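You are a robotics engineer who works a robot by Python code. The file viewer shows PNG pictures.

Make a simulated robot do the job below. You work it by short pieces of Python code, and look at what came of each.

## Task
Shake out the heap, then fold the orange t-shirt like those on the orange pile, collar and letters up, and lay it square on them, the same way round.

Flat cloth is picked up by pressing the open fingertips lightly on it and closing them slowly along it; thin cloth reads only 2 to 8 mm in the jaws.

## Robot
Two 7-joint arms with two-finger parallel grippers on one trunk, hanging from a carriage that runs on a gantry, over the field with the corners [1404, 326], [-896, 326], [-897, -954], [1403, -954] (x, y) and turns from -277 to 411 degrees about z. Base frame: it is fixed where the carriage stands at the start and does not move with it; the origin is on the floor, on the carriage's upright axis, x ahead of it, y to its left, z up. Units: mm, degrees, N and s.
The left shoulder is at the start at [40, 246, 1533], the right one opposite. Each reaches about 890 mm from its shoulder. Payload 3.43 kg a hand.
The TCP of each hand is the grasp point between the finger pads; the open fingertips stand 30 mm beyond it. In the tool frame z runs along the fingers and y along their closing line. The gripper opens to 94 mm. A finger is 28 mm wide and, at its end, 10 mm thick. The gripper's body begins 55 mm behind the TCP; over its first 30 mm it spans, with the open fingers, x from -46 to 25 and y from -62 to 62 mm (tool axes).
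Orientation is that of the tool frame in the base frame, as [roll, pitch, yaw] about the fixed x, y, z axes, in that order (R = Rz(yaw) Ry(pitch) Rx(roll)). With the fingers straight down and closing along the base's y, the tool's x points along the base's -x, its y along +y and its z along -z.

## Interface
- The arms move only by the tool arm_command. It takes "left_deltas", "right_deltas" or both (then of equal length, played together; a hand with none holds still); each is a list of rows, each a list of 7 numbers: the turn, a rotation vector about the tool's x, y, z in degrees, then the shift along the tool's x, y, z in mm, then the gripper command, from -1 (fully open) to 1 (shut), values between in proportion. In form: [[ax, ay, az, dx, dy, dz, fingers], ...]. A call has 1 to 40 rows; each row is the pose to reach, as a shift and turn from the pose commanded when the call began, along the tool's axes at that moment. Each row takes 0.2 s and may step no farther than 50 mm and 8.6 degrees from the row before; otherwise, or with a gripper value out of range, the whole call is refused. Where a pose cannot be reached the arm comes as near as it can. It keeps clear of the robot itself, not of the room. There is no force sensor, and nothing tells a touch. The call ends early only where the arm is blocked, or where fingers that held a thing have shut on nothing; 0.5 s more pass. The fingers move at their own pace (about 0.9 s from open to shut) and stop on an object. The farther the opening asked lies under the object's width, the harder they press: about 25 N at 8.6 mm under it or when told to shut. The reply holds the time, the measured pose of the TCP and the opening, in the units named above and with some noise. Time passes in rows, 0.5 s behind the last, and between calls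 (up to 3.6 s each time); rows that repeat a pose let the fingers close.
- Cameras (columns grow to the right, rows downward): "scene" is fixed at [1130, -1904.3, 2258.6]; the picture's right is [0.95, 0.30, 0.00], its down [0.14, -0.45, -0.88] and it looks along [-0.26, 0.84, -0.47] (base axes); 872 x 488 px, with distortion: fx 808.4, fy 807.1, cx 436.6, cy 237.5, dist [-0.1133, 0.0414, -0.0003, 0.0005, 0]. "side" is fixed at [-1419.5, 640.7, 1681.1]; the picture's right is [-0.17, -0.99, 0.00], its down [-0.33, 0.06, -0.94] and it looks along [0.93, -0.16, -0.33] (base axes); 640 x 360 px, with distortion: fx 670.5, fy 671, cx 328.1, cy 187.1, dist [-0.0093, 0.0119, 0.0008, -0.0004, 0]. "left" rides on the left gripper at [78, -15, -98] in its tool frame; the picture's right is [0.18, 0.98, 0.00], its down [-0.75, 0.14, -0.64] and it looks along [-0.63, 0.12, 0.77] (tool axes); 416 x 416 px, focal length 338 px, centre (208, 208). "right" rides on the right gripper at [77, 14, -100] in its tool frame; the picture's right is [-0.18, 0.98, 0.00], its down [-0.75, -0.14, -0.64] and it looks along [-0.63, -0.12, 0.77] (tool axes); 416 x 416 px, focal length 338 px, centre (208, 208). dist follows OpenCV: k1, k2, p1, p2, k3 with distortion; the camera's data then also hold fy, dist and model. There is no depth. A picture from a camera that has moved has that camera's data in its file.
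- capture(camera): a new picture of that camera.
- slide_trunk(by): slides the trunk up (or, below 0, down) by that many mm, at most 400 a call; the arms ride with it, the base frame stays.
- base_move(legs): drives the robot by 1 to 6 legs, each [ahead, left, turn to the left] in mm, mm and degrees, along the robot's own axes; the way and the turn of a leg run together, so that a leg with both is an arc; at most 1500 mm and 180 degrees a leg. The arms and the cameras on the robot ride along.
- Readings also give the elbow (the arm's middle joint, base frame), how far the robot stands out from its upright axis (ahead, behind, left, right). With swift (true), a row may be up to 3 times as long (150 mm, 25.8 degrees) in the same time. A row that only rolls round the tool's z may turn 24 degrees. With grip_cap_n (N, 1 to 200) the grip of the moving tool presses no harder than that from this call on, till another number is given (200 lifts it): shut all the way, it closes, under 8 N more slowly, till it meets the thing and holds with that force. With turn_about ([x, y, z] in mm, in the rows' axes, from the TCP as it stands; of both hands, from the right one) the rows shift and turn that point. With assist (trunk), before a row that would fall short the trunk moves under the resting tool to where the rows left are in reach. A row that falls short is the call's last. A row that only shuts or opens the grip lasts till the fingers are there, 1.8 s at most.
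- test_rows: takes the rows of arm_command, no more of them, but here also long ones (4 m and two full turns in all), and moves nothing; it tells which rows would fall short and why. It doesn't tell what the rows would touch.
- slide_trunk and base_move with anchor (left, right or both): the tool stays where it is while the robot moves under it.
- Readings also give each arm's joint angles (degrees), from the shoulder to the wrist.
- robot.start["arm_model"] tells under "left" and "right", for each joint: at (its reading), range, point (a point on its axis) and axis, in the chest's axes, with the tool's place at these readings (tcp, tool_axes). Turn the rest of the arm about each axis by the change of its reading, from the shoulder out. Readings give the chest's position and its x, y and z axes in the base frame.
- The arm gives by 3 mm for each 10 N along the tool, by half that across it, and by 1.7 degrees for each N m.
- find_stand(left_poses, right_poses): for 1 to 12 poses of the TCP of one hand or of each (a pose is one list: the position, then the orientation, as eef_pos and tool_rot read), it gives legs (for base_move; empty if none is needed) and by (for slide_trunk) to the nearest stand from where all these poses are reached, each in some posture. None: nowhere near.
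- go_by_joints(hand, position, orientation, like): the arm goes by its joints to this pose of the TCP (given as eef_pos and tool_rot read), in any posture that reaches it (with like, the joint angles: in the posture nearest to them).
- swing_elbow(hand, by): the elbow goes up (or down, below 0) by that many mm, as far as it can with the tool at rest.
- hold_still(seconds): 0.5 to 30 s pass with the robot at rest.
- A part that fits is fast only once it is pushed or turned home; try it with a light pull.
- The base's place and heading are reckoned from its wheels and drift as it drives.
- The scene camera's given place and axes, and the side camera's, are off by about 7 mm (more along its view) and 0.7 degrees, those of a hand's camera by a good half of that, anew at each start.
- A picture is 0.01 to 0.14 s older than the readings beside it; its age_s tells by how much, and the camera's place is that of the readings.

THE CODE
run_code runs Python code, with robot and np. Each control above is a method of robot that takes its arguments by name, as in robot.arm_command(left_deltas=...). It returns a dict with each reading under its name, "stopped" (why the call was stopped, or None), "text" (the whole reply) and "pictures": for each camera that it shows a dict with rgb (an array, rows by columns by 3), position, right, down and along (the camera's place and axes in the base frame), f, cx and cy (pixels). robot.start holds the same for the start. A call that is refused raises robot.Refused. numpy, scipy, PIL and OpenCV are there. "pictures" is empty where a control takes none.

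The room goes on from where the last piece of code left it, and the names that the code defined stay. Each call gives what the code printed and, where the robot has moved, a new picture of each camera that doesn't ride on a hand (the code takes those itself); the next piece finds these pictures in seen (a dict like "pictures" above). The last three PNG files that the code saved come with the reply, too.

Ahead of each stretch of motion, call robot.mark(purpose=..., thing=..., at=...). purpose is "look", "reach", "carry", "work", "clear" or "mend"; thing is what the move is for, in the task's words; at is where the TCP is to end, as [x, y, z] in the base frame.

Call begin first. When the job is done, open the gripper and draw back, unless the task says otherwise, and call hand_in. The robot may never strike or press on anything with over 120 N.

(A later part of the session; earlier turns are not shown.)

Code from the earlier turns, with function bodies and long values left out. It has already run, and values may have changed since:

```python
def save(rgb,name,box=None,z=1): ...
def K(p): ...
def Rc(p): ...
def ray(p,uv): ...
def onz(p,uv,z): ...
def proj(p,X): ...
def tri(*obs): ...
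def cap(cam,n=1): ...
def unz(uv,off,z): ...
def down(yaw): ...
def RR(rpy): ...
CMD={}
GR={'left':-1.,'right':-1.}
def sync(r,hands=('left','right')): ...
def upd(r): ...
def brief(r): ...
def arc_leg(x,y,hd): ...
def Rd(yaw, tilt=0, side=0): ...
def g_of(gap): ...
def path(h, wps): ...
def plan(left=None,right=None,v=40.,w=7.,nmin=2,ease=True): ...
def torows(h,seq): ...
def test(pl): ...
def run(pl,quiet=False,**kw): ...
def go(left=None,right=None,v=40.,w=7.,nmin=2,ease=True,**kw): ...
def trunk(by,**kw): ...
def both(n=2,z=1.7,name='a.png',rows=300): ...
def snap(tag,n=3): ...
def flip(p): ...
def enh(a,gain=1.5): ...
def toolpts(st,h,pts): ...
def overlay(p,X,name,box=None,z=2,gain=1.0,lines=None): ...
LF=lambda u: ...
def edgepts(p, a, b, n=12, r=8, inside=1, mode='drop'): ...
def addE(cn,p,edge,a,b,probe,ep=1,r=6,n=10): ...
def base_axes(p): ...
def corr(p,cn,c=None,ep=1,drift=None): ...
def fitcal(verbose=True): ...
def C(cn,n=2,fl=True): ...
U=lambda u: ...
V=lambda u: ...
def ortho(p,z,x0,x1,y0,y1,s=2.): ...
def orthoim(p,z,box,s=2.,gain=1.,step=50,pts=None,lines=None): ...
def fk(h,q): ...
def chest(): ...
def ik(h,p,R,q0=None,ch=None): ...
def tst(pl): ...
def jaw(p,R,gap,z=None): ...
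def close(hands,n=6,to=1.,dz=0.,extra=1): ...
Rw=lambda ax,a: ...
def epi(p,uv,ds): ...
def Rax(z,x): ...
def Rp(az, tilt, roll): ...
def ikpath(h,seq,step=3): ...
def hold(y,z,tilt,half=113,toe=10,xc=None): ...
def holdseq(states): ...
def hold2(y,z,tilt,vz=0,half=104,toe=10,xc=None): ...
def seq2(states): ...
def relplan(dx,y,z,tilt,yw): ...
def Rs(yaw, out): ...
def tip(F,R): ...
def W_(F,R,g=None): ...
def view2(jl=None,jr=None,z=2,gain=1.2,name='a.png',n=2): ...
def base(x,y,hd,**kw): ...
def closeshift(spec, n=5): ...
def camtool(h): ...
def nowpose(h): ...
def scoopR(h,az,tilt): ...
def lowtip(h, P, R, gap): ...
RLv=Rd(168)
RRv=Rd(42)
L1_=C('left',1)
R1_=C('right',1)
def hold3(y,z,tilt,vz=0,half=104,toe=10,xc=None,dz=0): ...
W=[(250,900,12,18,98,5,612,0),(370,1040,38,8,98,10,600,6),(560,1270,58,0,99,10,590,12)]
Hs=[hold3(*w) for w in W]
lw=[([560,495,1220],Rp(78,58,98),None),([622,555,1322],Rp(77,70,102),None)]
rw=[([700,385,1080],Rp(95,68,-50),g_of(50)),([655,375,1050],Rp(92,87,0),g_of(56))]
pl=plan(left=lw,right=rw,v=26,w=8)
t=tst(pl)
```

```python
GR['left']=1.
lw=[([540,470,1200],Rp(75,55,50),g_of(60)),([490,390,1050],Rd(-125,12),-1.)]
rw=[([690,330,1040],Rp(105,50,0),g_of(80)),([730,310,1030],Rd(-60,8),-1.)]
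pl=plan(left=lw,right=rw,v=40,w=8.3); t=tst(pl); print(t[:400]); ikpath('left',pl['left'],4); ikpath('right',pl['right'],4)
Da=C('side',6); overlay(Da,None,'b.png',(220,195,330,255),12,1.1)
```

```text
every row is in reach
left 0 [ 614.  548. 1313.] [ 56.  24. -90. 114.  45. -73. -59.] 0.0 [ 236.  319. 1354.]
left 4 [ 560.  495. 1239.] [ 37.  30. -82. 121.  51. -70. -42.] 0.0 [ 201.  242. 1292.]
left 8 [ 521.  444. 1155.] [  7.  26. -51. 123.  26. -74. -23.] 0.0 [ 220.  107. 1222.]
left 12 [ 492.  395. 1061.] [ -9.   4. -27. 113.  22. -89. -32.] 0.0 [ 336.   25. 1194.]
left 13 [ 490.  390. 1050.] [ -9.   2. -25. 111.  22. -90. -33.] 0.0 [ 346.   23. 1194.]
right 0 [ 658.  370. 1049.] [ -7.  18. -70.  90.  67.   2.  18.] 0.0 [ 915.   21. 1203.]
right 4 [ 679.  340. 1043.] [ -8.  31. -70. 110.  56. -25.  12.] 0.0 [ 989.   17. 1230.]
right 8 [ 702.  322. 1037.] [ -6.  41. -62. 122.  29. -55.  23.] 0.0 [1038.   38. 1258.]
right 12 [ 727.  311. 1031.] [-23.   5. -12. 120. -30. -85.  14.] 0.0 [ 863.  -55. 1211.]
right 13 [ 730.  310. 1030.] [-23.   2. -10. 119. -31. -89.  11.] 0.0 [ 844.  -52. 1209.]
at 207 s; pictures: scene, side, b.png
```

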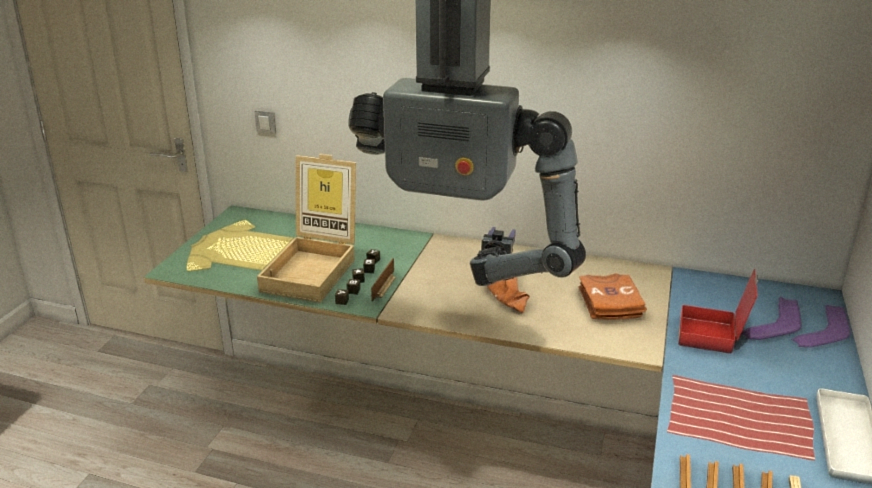

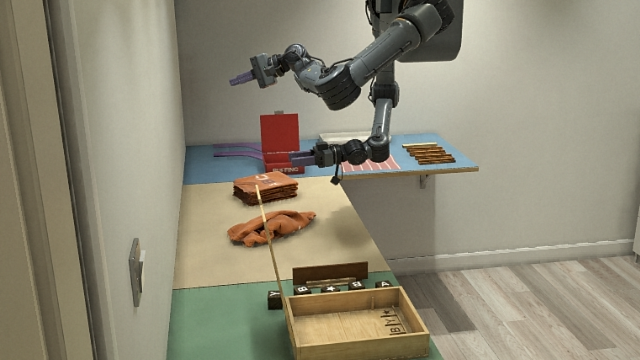

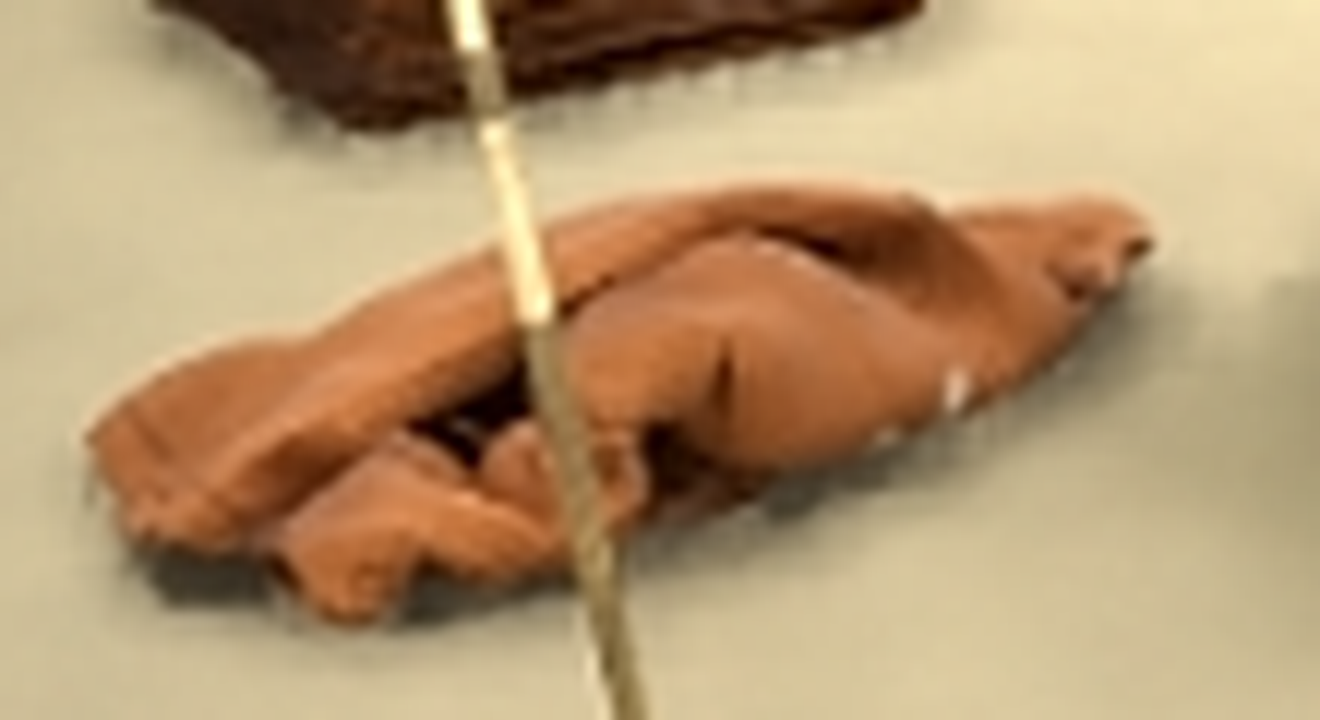

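```python
import inspect
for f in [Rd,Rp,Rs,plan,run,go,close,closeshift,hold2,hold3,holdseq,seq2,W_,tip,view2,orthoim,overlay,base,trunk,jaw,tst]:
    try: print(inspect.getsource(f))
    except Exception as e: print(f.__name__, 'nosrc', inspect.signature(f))
print(brief)
S=C('scene',3); D=C('side',3)
save(S['rgb'],'s.png',None,1) if False else None
```

```text
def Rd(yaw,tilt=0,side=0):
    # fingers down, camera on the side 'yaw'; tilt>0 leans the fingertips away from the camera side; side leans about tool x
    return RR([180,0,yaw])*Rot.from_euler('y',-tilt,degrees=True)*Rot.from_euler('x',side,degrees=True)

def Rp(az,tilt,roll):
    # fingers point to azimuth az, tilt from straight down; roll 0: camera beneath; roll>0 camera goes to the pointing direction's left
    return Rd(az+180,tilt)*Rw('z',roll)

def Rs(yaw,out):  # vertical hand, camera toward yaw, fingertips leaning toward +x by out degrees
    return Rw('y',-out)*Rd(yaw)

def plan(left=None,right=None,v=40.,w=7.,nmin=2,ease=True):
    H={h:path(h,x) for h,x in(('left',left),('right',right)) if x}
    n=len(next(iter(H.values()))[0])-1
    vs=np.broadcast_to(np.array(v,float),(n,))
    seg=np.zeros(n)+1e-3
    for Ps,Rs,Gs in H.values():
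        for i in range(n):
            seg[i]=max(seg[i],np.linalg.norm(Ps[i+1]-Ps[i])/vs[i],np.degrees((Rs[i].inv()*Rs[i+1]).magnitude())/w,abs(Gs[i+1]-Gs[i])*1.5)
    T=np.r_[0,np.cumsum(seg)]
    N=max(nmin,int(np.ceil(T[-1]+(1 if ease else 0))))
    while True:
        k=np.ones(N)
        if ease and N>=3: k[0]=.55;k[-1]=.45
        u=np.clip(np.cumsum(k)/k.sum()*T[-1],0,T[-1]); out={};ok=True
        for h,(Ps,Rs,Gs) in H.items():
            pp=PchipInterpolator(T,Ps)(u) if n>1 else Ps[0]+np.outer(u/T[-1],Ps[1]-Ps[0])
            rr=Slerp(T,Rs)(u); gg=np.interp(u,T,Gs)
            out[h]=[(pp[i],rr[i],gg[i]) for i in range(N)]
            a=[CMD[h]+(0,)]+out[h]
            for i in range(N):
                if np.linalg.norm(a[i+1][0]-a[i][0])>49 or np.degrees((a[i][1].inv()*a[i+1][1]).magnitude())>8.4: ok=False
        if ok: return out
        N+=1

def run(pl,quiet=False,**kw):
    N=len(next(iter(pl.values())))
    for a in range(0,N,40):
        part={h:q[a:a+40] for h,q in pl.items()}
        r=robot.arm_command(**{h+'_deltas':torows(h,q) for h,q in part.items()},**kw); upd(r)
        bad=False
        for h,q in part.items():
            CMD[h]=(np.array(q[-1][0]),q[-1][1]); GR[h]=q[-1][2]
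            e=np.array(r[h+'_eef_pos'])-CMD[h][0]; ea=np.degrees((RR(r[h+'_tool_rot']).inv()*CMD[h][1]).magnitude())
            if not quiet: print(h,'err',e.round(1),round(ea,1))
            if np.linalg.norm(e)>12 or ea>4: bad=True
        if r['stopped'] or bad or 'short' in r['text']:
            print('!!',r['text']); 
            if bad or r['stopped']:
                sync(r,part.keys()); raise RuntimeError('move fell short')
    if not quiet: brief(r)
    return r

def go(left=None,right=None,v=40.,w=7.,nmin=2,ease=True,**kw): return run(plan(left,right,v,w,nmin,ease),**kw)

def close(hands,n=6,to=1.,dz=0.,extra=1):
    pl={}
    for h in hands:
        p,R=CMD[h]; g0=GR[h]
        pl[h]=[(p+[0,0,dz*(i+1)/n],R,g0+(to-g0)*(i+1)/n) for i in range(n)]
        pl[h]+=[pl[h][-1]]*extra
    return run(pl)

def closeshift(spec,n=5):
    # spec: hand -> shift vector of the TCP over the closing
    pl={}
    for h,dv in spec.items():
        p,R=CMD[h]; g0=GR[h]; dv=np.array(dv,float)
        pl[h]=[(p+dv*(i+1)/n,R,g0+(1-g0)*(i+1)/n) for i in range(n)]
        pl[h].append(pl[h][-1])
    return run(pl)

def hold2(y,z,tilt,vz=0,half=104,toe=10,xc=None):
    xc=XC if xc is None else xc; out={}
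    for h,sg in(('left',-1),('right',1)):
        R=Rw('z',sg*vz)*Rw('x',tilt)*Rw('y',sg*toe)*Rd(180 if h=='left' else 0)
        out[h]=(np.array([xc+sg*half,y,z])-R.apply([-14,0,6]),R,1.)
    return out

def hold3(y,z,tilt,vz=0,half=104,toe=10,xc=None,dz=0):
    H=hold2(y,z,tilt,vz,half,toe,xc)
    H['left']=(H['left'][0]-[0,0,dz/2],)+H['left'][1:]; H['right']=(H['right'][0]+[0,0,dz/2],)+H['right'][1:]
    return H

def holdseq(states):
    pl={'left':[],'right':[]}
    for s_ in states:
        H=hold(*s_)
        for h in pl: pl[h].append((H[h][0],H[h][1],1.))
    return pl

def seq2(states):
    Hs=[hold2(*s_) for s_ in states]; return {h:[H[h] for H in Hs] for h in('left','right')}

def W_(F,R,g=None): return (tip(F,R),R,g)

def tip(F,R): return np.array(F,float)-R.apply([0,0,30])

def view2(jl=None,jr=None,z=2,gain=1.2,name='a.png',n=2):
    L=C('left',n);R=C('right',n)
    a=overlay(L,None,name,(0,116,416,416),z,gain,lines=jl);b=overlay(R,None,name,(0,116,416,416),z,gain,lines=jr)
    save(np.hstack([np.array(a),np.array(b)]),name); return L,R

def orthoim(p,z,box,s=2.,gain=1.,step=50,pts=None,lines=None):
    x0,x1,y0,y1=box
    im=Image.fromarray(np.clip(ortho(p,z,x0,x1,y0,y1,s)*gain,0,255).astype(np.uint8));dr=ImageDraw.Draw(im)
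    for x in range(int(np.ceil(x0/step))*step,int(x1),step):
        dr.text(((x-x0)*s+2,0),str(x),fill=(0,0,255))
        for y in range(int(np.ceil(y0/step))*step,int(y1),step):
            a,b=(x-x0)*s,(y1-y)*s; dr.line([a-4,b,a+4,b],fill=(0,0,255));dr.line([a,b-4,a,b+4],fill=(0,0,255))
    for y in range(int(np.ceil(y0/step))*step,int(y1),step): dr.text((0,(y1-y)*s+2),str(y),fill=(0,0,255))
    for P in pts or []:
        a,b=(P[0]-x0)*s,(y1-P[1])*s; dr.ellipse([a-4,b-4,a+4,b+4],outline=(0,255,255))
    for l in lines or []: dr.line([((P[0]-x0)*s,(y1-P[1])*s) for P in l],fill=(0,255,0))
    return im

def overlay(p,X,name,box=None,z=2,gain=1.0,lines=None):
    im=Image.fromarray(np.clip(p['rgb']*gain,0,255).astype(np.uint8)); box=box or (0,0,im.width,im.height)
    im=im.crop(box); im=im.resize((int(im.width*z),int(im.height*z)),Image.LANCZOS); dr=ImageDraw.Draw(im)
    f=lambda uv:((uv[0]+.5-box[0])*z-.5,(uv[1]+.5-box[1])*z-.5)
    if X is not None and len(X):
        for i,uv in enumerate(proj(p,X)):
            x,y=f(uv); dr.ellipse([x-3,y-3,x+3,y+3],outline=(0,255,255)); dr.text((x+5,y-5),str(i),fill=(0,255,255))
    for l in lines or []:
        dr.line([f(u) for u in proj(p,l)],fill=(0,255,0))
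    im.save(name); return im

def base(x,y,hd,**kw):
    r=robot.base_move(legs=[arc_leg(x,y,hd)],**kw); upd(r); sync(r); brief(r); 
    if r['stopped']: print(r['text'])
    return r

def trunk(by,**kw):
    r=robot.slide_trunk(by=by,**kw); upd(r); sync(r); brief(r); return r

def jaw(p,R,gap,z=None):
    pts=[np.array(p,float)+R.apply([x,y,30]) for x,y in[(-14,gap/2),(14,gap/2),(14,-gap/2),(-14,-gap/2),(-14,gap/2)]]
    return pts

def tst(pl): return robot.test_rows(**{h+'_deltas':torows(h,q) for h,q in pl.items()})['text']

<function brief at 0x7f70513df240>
at 207 s; pictures: none, as the robot has not moved
```

```python
S=C('scene',4); D=C('side',4)
overlay(S,None,'a.png',(250,80,620,330),3,1.2)
overlay(D,None,'b.png',(180,120,480,330),3,1.2)
orthoim(S,810,(350,950,130,790),1.5,1.2).save('c.png')
print(CMD['left'][0],CMD['right'][0])
```

```text
[ 621.9  555.6 1322.1] [ 655.2  374.9 1049.9]
at 207 s; pictures: a.png, b.png, c.png
```

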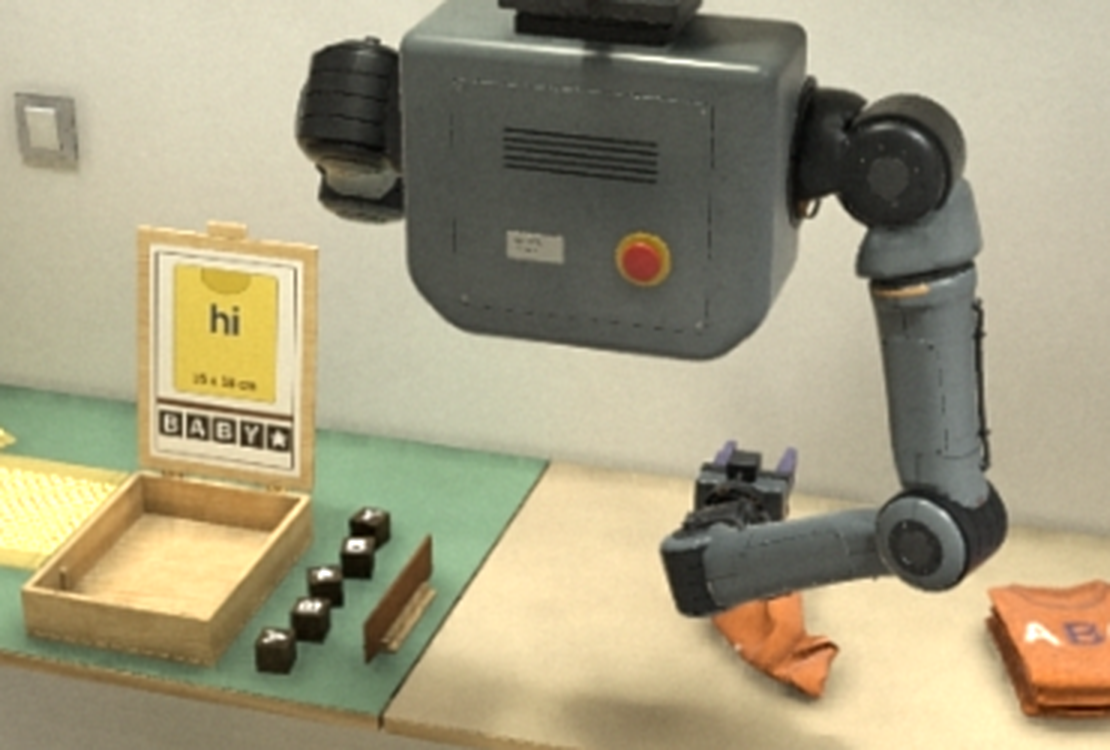

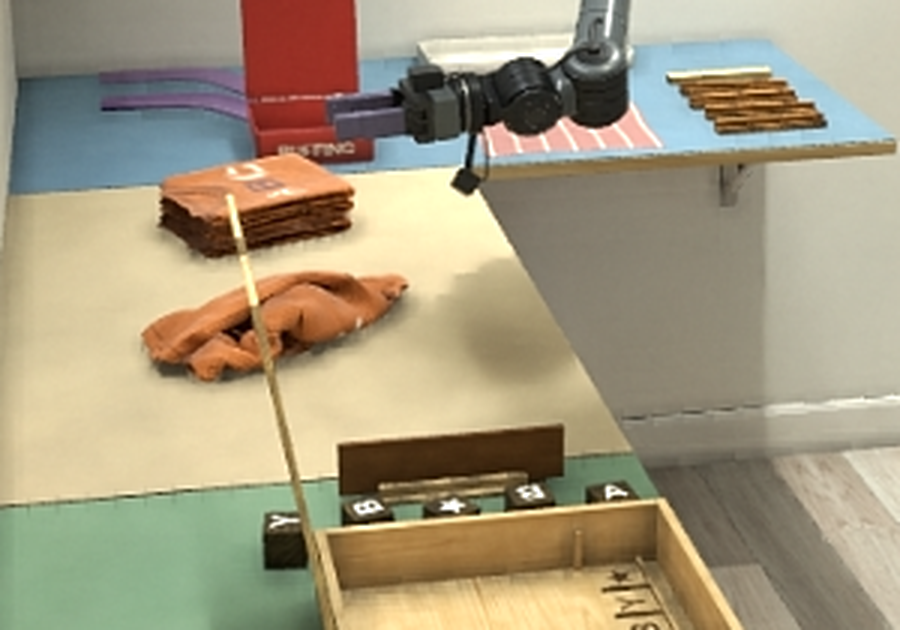

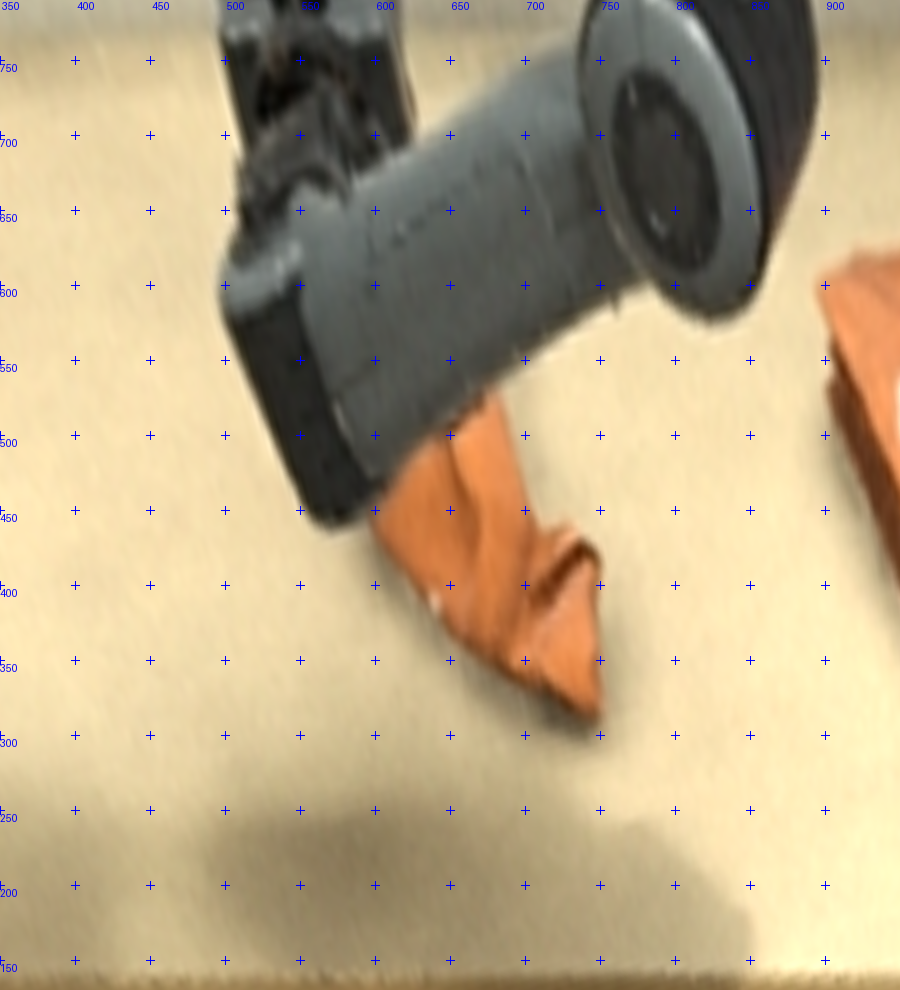

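```python
print(tst(pl))
robot.mark(purpose='mend',thing='orange t-shirt',at=[730,310,1030])
r=run(pl)
L=C('left',3);R=C('right',3);S=C('scene',3)
a=overlay(L,None,'a.png',None,2,1.2);b=overlay(R,None,'b.png',None,2,1.2)
save(np.hstack([np.array(a),np.array(b)]),'a.png')
box=(430,850,230,720)
save(np.hstack([np.array(orthoim(L,815,box,1.8,1.2)),np.array(orthoim(R,815,box,1.8,1.2))]),'b.png')
```

```text
every row is in reach
left err [ 0.7 -1.1 -0.6] 0.1
right err [ 0.5 -0.9 -0.6] 0.2
t 210.0 stopped None
  left [490.7, 388.9, 1049.4] [-179.9, 11.9, -125.0] gap 93.9 q [-10.2, 1.5, -22.9, 111.7, 14.1, -90.1, -26.5] el [348.0, 19.0, 1194.0]
  right [730.5, 309.1, 1029.4] [-179.8, 8.0, -59.9] gap 93.0 q [-20.5, -1.9, -4.0, 117.4, -55.2, -89.8, 28.0] el [824.0, -39.0, 1205.0]
  base [591.2, 9.0, 90.0] chest [591.5, 10.6, 1532.7]
at 210 s; pictures: scene, side, a.png, b.png
```

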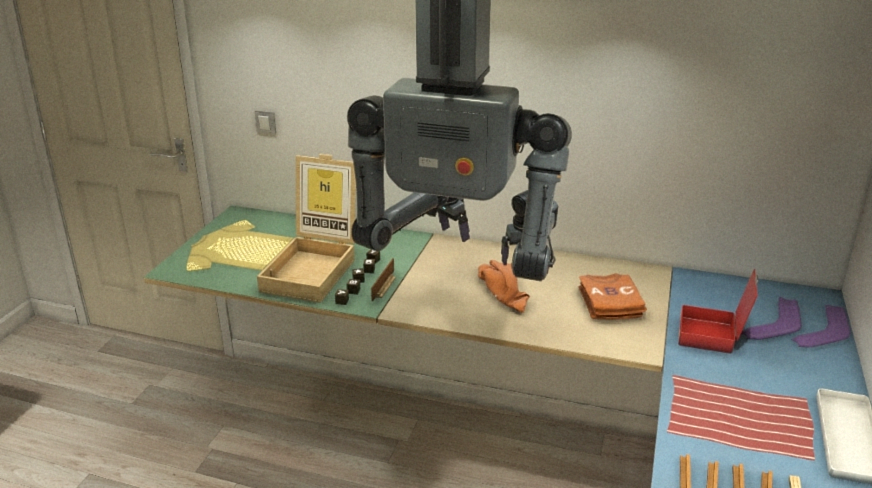

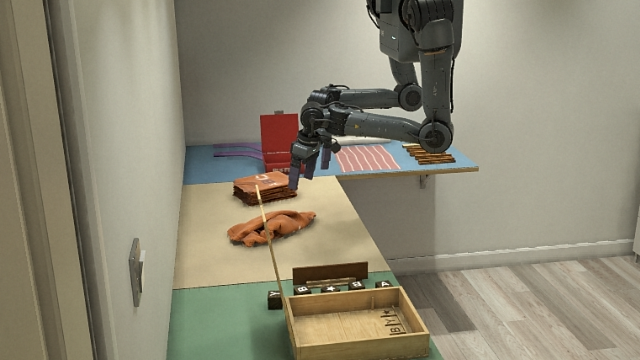

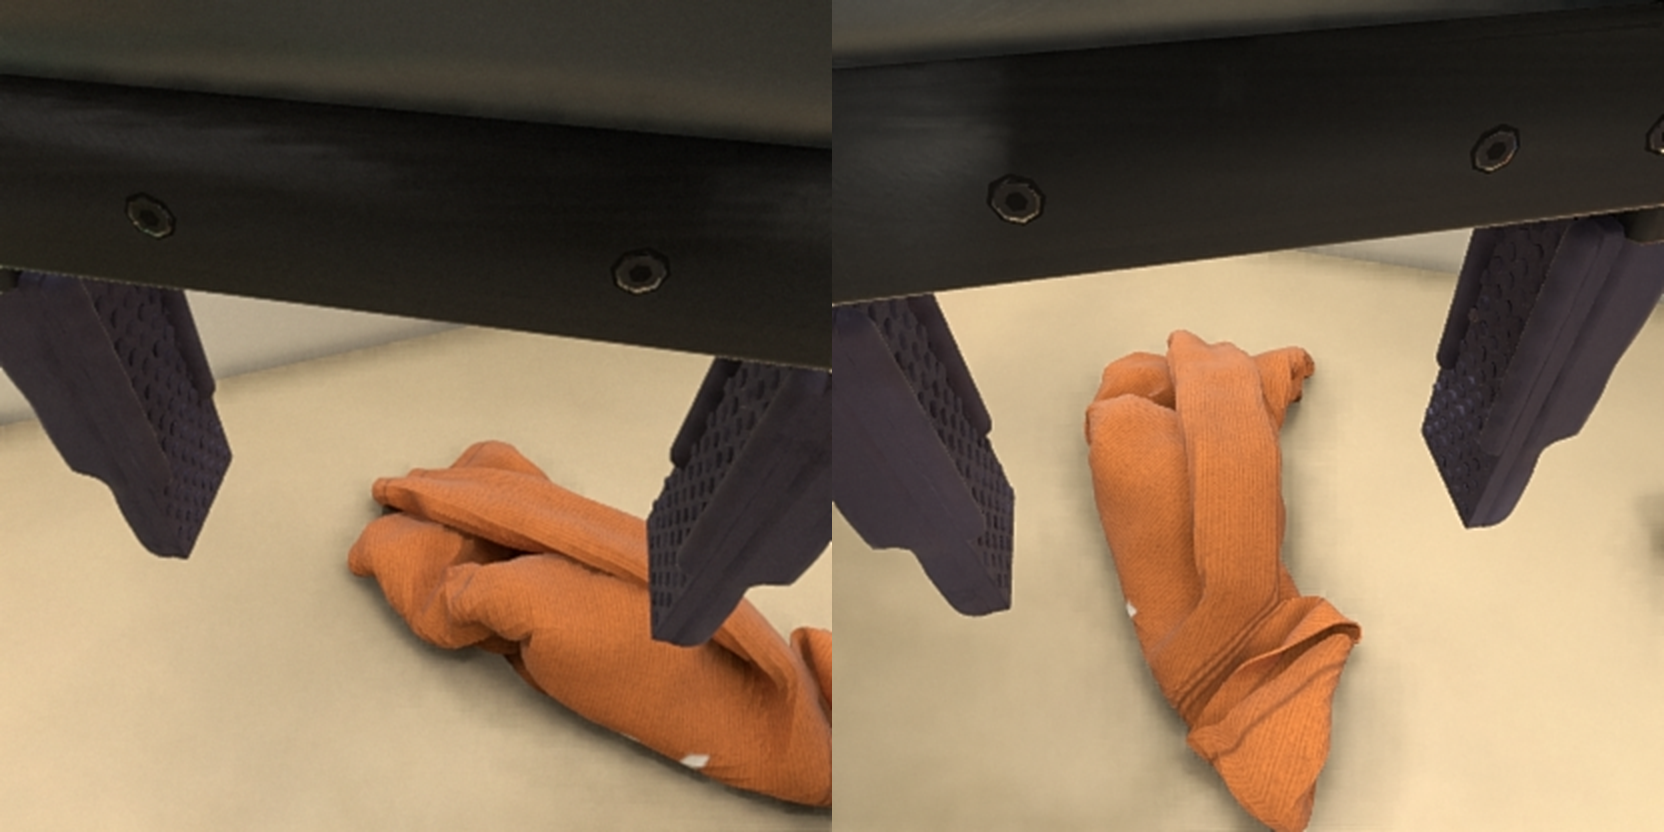

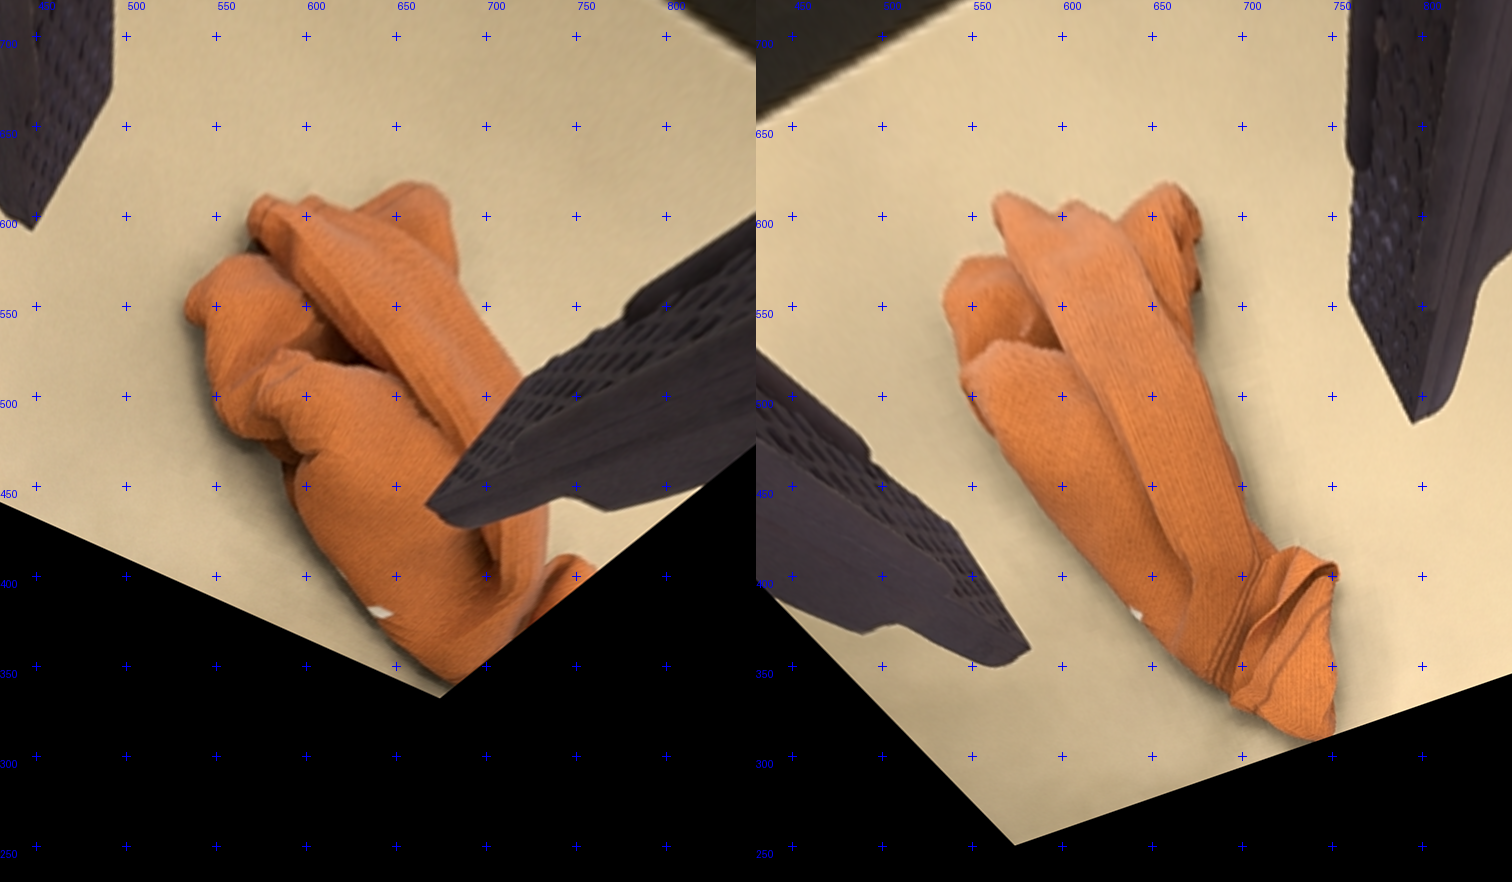

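```python
R=C('right',6);L=C('left',6);S=C('scene',6);D=C('side',6)
overlay(R,None,'a.png',(120,250,300,416),6,1.3)
overlay(D,None,'b.png',(215,195,335,260),9,1.3)
overlay(S,None,'c.png',(465,245,545,325),10,1.3)
```

```text
at 210 s; pictures: a.png, b.png, c.png
```

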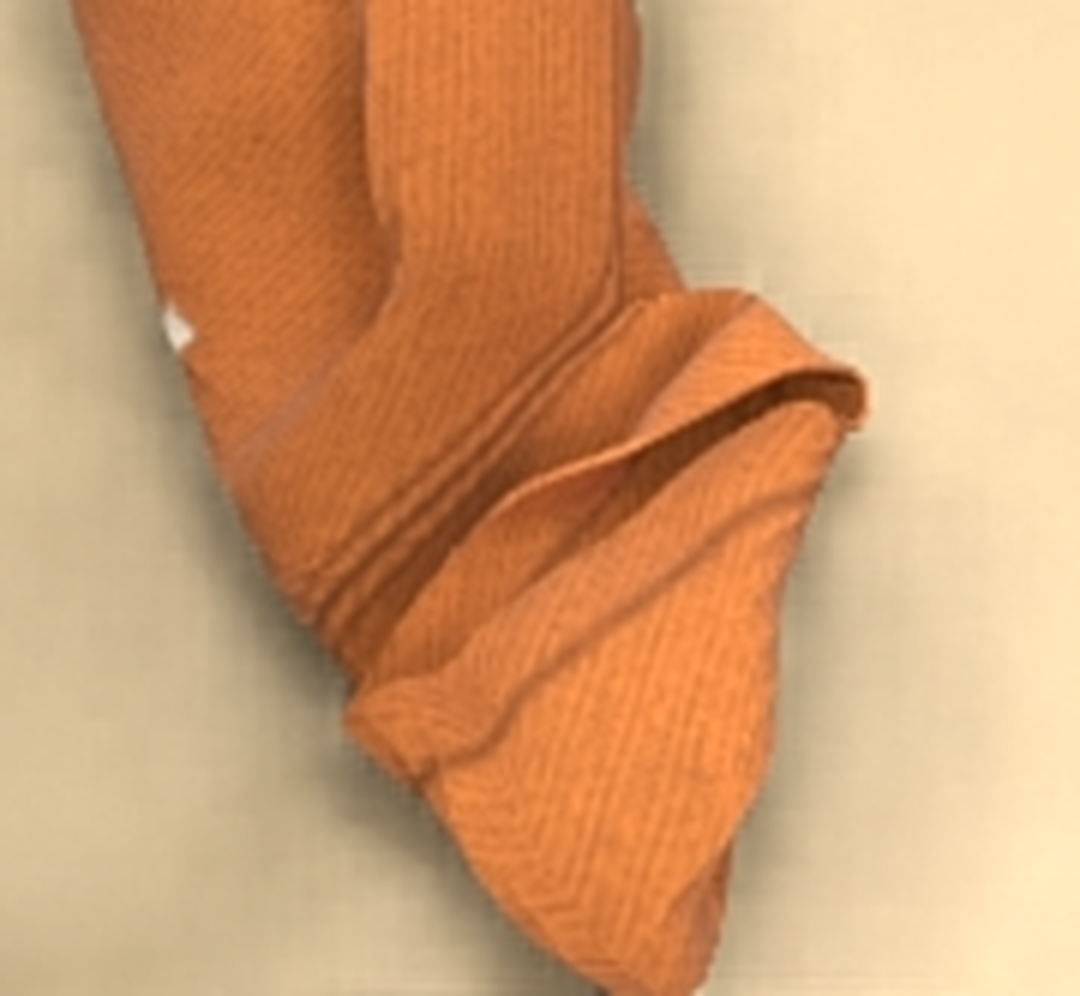

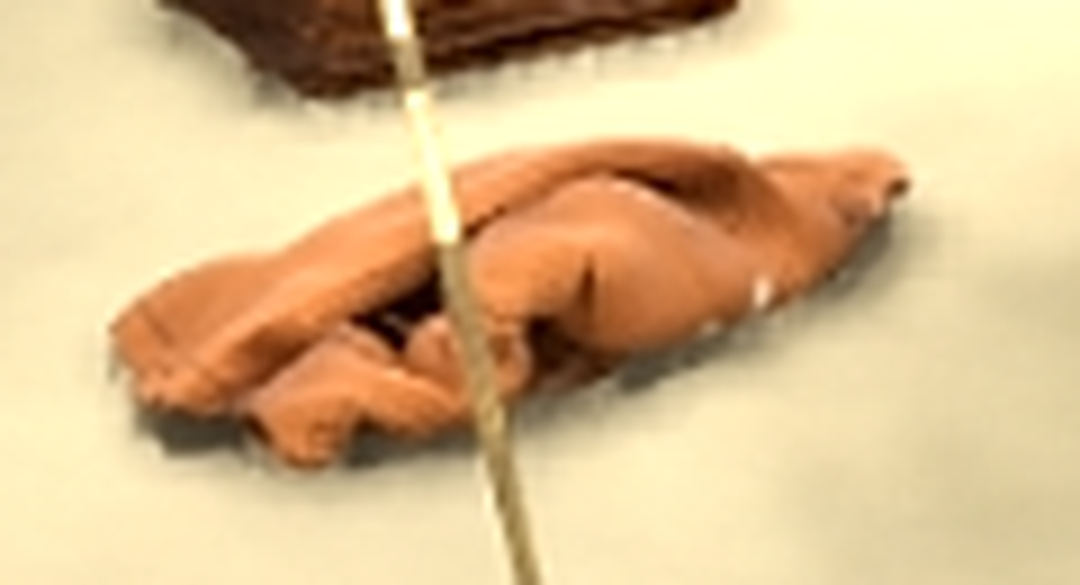

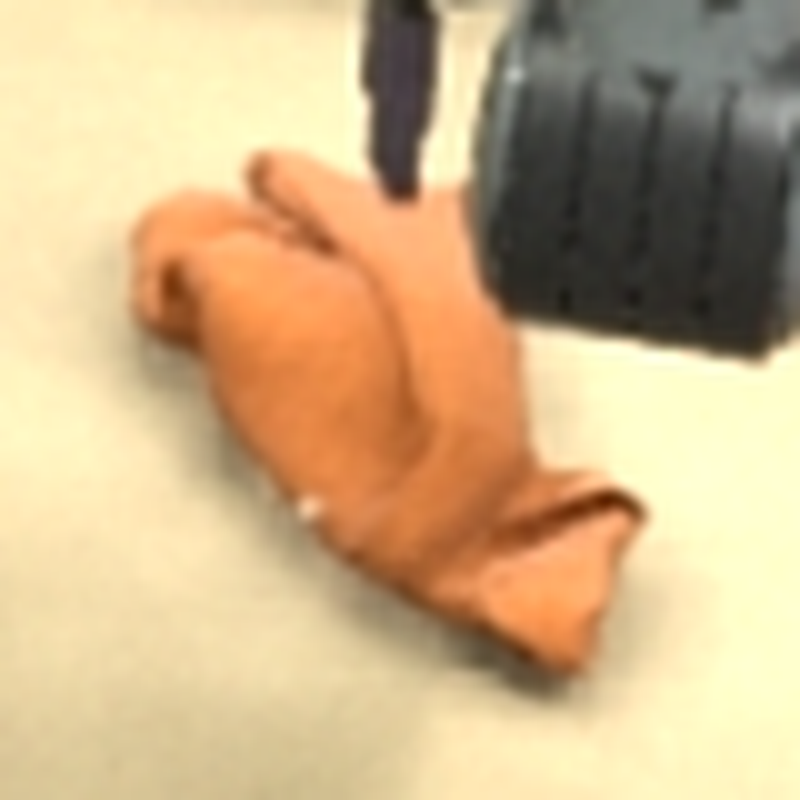

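```python
for nm,ur,ud,us in [('corner',(660,1000),(900,170),(575,668)),('cufflow',(862,395),None,(645,512)),('cufftop',(345,720),(835,215),(470,600))]:
    obs=[(R,unz(ur,(120,250),6)),(S,unz(us,(465,245),10))]
    if ud: obs.append((D,unz(ud,(215,195),9)))
    print(nm,tri(*obs))
Rg=Rd(-55)
pl=plan(left=[([610,375,1000],Rd(-90,3),-1),([728,345,905],Rg,-1)],right=[([830,290,1040],Rd(-55,12),-1),([900,270,1050],Rd(-50,15),-1)])
print(tst(pl))
```

```text
corner (array([747.6, 310. , 815.7]), [1.0, 1.3, 1.6])
cufflow (array([752.9, 399.8, 821.9]), [0.0, 0.0])
cufftop (array([701. , 336.5, 816.9]), [10.5, 5.8, 7.1])
left hand would fall short: row 11 (row 11: the arm would meet the robot's body; short by 31.0 mm and 6.0 degrees; the last pose is in reach with the trunk moved by -300.0 mm; with assist the robot looks for a place from which the rows are in reach)
at 210 s; pictures: scene, side
```

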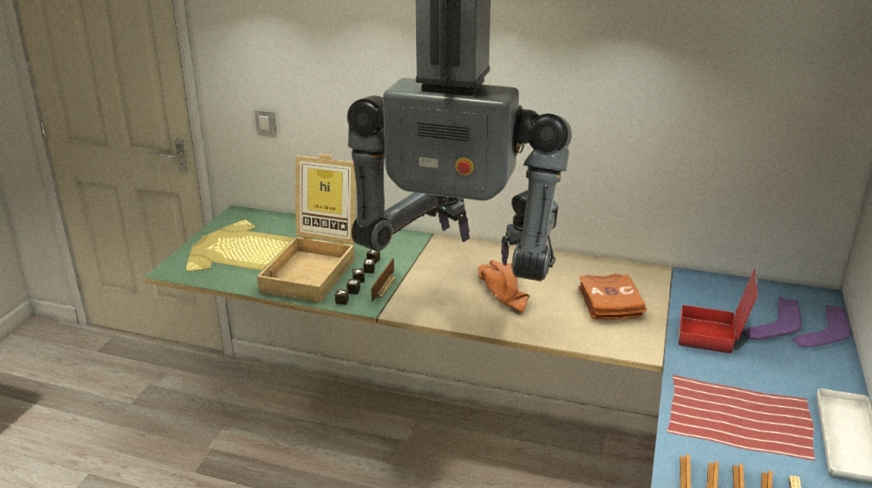

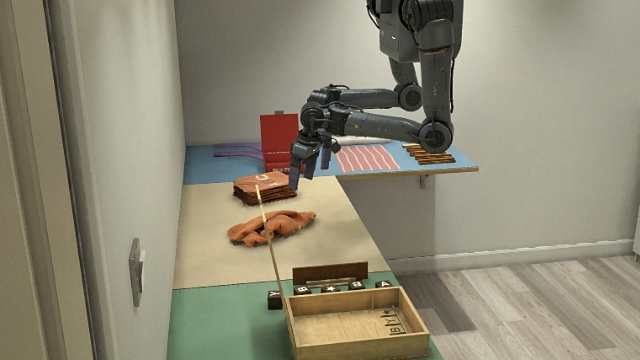

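```python
for dx in (0,40,70,100):
  for yaw,tl in((-55,0),(-55,-10),(-70,0)):
    Rg=Rd(yaw,tl)
    pl=plan(left=[([610-dx/2,375,1000],Rd(-90,0),-1),([728-dx,345,905],Rg,-1),([728-dx,345,833],Rg,-1)],right=[([830,290,1040],Rd(-55,12),-1),([900,270,1050],Rd(-50,15),-1),([900,270,1050],Rd(-50,15),-1)])
    print(dx,yaw,tl,len(pl['left']),tst(pl)[:150])
```

```text
0 -55 0 14 left hand would fall short: row 10, 12, 13, 14 (row 10: the arm would meet the robot's body; short by 21.0 mm and 4.0 degrees; the last pose is in rea
0 -55 -10 14 left hand would fall short: row 9, 10, 11, 12, 13, 14 (row 9: the arm would meet the robot's body; short by 33.0 mm and 7.0 degrees; the last pose is 
0 -70 0 12 left hand would fall short: row 9, 10, 11, 12 (row 9: the arm would meet the robot's body; short by 42.0 mm and 5.0 degrees; the last pose is in reach
40 -55 0 14 left hand would fall short: row 13, 14 (row 13: the arm would meet the robot's body; short by 39.0 mm and 0.0 degrees; the last pose is in reach with 
40 -55 -10 14 left hand would fall short: row 10, 14 (row 10: the arm would meet the robot's body; short by 18.0 mm and 4.0 degrees; the last pose is in reach with 
40 -70 0 12 left hand would fall short: row 11, 12 (row 11: the arm would meet the robot's body; short by 39.0 mm and 0.0 degrees; the last pose is in reach with 
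70 -55 0 14 left hand would fall short: row 14 (row 14: the arm would meet the robot's body; short by 7.0 mm and 0.0 degrees; another posture of the arm reaches t
70 -55 -10 14 left hand would fall short: row 13 (row 13: the arm would meet the robot's body; short by 28.0 mm and 0.0 degrees; another posture of the arm reaches 
70 -70 0 12 every row is in reach
100 -55 0 14 every row is in reach
100 -55 -10 14 every row is in reach
100 -70 0 12 every row is in reach
at 210 s; pictures: scene, side
```

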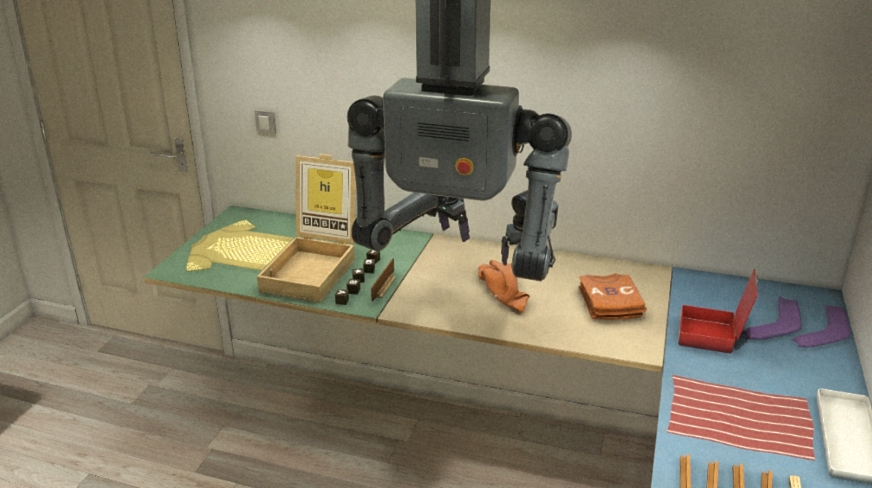

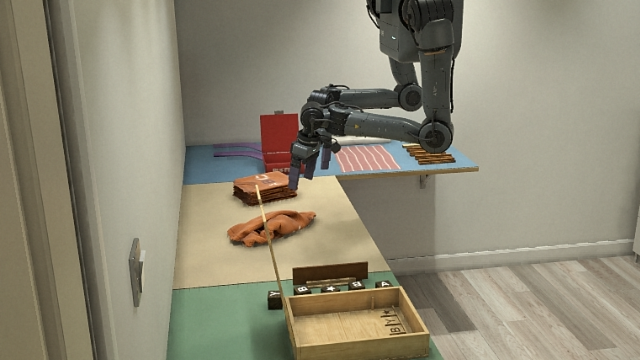

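```python
robot.mark(purpose='reach',thing='orange t-shirt (sleeve at the near end of the heap)',at=[728,345,833])
base(701,9,90)
Rg=Rd(-58)
pl=plan(left=[([680,362,975],Rd(-85,0),-1),([729,343,895],Rg,-1)],right=[([910,290,1045],Rd(-57,12),-1),([960,280,1050],Rd(-55,15),-1)])
t=tst(pl);print(t)
if 'every' in t:
    run(pl)
    L=C('left',3)
    overlay(L,None,'a.png',(0,116,416,416),3,1.2,lines=[jaw([729,343,833],Rg,94),jaw([729,343,850],Rg,94)])
    orthoim(L,815,(640,820,260,440),4,1.2,25,lines=[jaw([729,343,833],Rg,94)]).save('b.png')
```

```text
t 211.5 stopped None
  left [599.9, 389.0, 1049.7] [180.0, 12.0, -124.9] gap 93.9 q [-10.2, 1.6, -22.9, 111.7, 14.2, -90.1, -26.5] el [458.0, 19.0, 1194.0]
  right [839.1, 309.4, 1029.8] [-179.8, 8.0, -59.9] gap 93.0 q [-20.5, -2.0, -4.1, 117.5, -55.1, -89.8, 28.0] el [933.0, -39.0, 1205.0]
  base [698.9, 8.8, 89.9] chest [700.9, 10.5, 1532.7]
every row is in reach
left err [-0.1 -1.3 -0.1] 0.2
right err [-0.1 -0.1  0.1] 0.1
t 217.2 stopped None
  left [728.9, 341.7, 894.9] [179.9, -0.1, -58.1] gap 93.9 q [-0.1, -8.4, -40.6, 71.0, 25.8, -75.1, 47.7] el [525.0, 74.0, 1201.0]
  right [959.9, 279.9, 1050.1] [179.9, 15.0, -55.1] gap 93.0 q [-24.2, -10.3, 0.0, 126.1, 74.5, -90.2, -114.6] el [887.0, -57.0, 1216.0]
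  base [699.4, 8.8, 89.9] chest [701.3, 10.5, 1533.2]
at 217 s; pictures: scene, side, a.png, b.png
```

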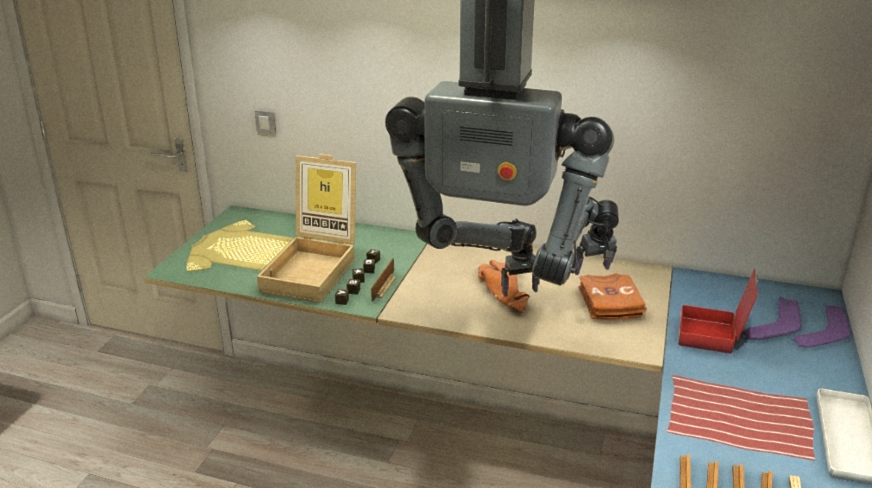

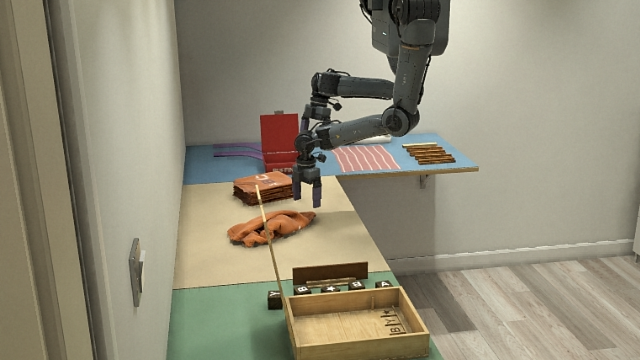

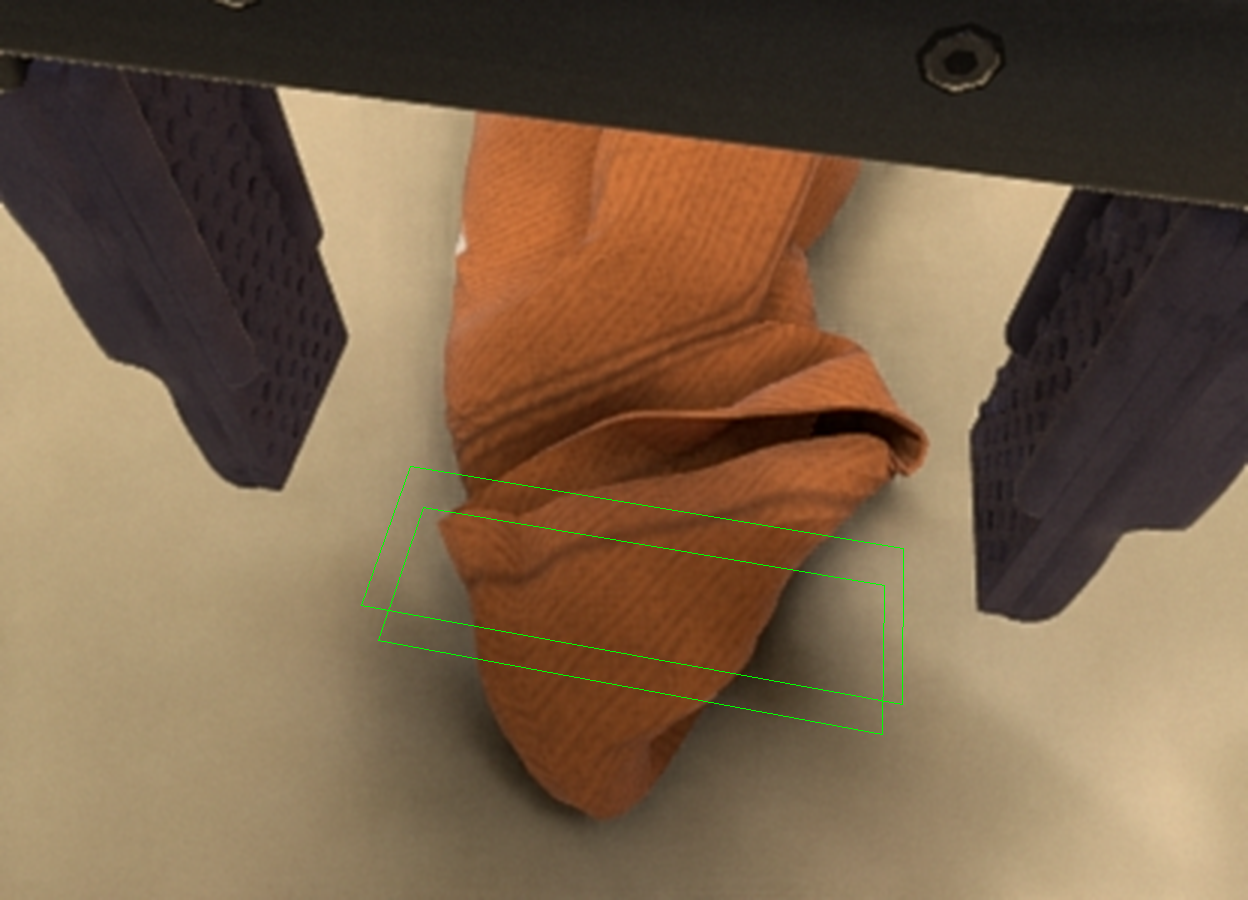

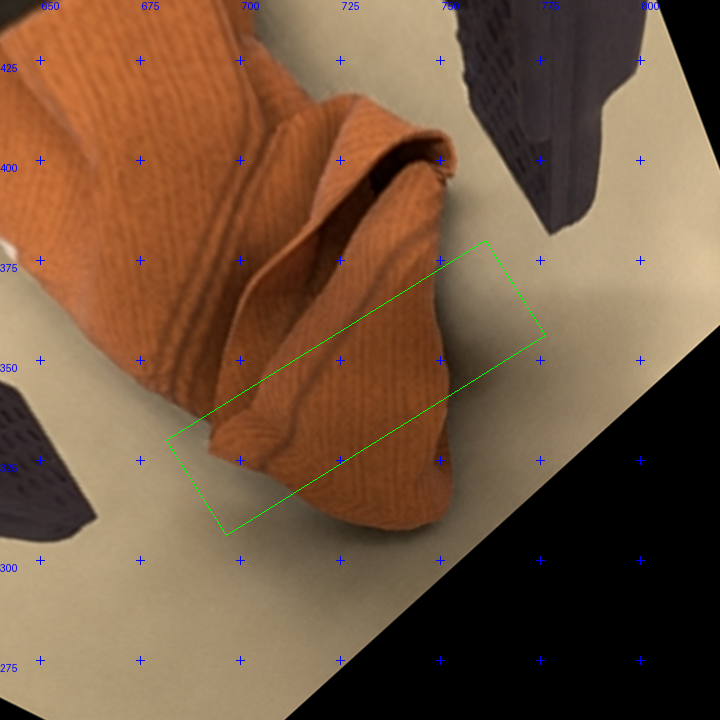

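```python
go(left=[([723,346,833.5],Rg,-1)],v=30)
close(['left'],n=6,extra=1)
print(robot.start['arm_model']['right'])
RL=Rw('x',42)*Rd(-70)
pl=plan(left=[([705,385,930],Rw('x',5)*Rd(-60),1),([660,460,1110],Rw('x',22)*Rd(-65),1),([625,520,1320],RL,1)],
        right=[([930,285,1055],Rd(-57,30),-1),([860,290,1075],Rd(-60,58),-.8),([770,290,1080],Rd(-62,82),-.5)])
print(tst(pl))
L=C('left',2);overlay(L,None,'a.png',(0,116,416,416),2,1.2)
```

```text
left err [-0.5 -0.7  0.2] 0.2
t 219.0 stopped None
  left [722.5, 345.3, 833.7] [180.0, -0.1, -58.2] gap 93.9 q [4.3, -9.3, -37.5, 56.0, 11.0, -64.7, 60.1] el [529.0, 100.0, 1205.0]
  right [960.1, 279.8, 1050.0] [179.9, 14.9, -55.1] gap 93.0 q [-24.2, -10.2, -0.1, 126.1, 74.4, -90.3, -114.4] el [888.0, -58.0, 1216.0]
  base [701.5, 10.2, 90.0] chest [701.3, 10.5, 1533.0]
left err [-0.5 -0.5  0.2] 0.2
t 227.4 stopped None
  left [722.5, 345.5, 833.7] [180.0, -0.1, -58.2] gap 8.7 q [4.3, -9.3, -37.5, 55.9, 11.0, -64.7, 60.1] el [529.0, 100.0, 1205.0]
  right [960.2, 279.9, 1050.0] [179.9, 14.9, -55.1] gap 93.0 q [-24.2, -10.2, -0.1, 126.1, 74.4, -90.3, -114.4] el [888.0, -58.0, 1216.0]
  base [701.5, 10.2, 90.0] chest [701.3, 10.5, 1533.0]
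{'at': [10.15, -6.26, -42.17, 94.18, 8.11, -106.07, 34.68], 'range': [[-66.0, 170.0], [-23.0, 147.0], [-147.0, 147.0], [2.0, 144.0], [-84.0, 84.0], [-115.0, 115.0], [-172.0, 172.0]], 'point': [[40.0, -173.2, 0.0], [40.0, -246.2, 0.0], [57.8, -235.1, -99.4], [121.8, -188.4, -325.2], [327.5, 2.7, -277.8], [389.3, 45.4, -256.2], [389.3, 45.4, -311.2]], 'axis': [[0.0, -1.0, 0.0], [-0.9844, 0.0, -0.1762], [0.1752, 0.109, -0.9785], [0.6751, -0.7368, 0.0388], [0.227, 0.1574, -0.9611], [0.5692, -0.8222, -0.0002], [-0.0006, -0.0002, -1.0]], 'slides': [False, False, False, False, False, False, False], 'tcp': [389.2, 45.4, -446.2], 'tool_axes': [[-1.0, -0.0004, 0.0006], [-0.0004, 1.0, -0.0002], [-0.0006, -0.0002, -1.0]]}
right hand would fall short: row 1, 2, 3, 4, 5, 6, 7, 8, 9, 10, 11, 12, 13, 14, 15 (row 1: the arm would meet the robot's body; short by 6.0 mm and 3.0 degrees; the last pose is in reach with the trunk moved by -50.0 mm; with assist the robot looks for a place from which the rows are in reach)
at 228 s; pictures: scene, side, a.png
```

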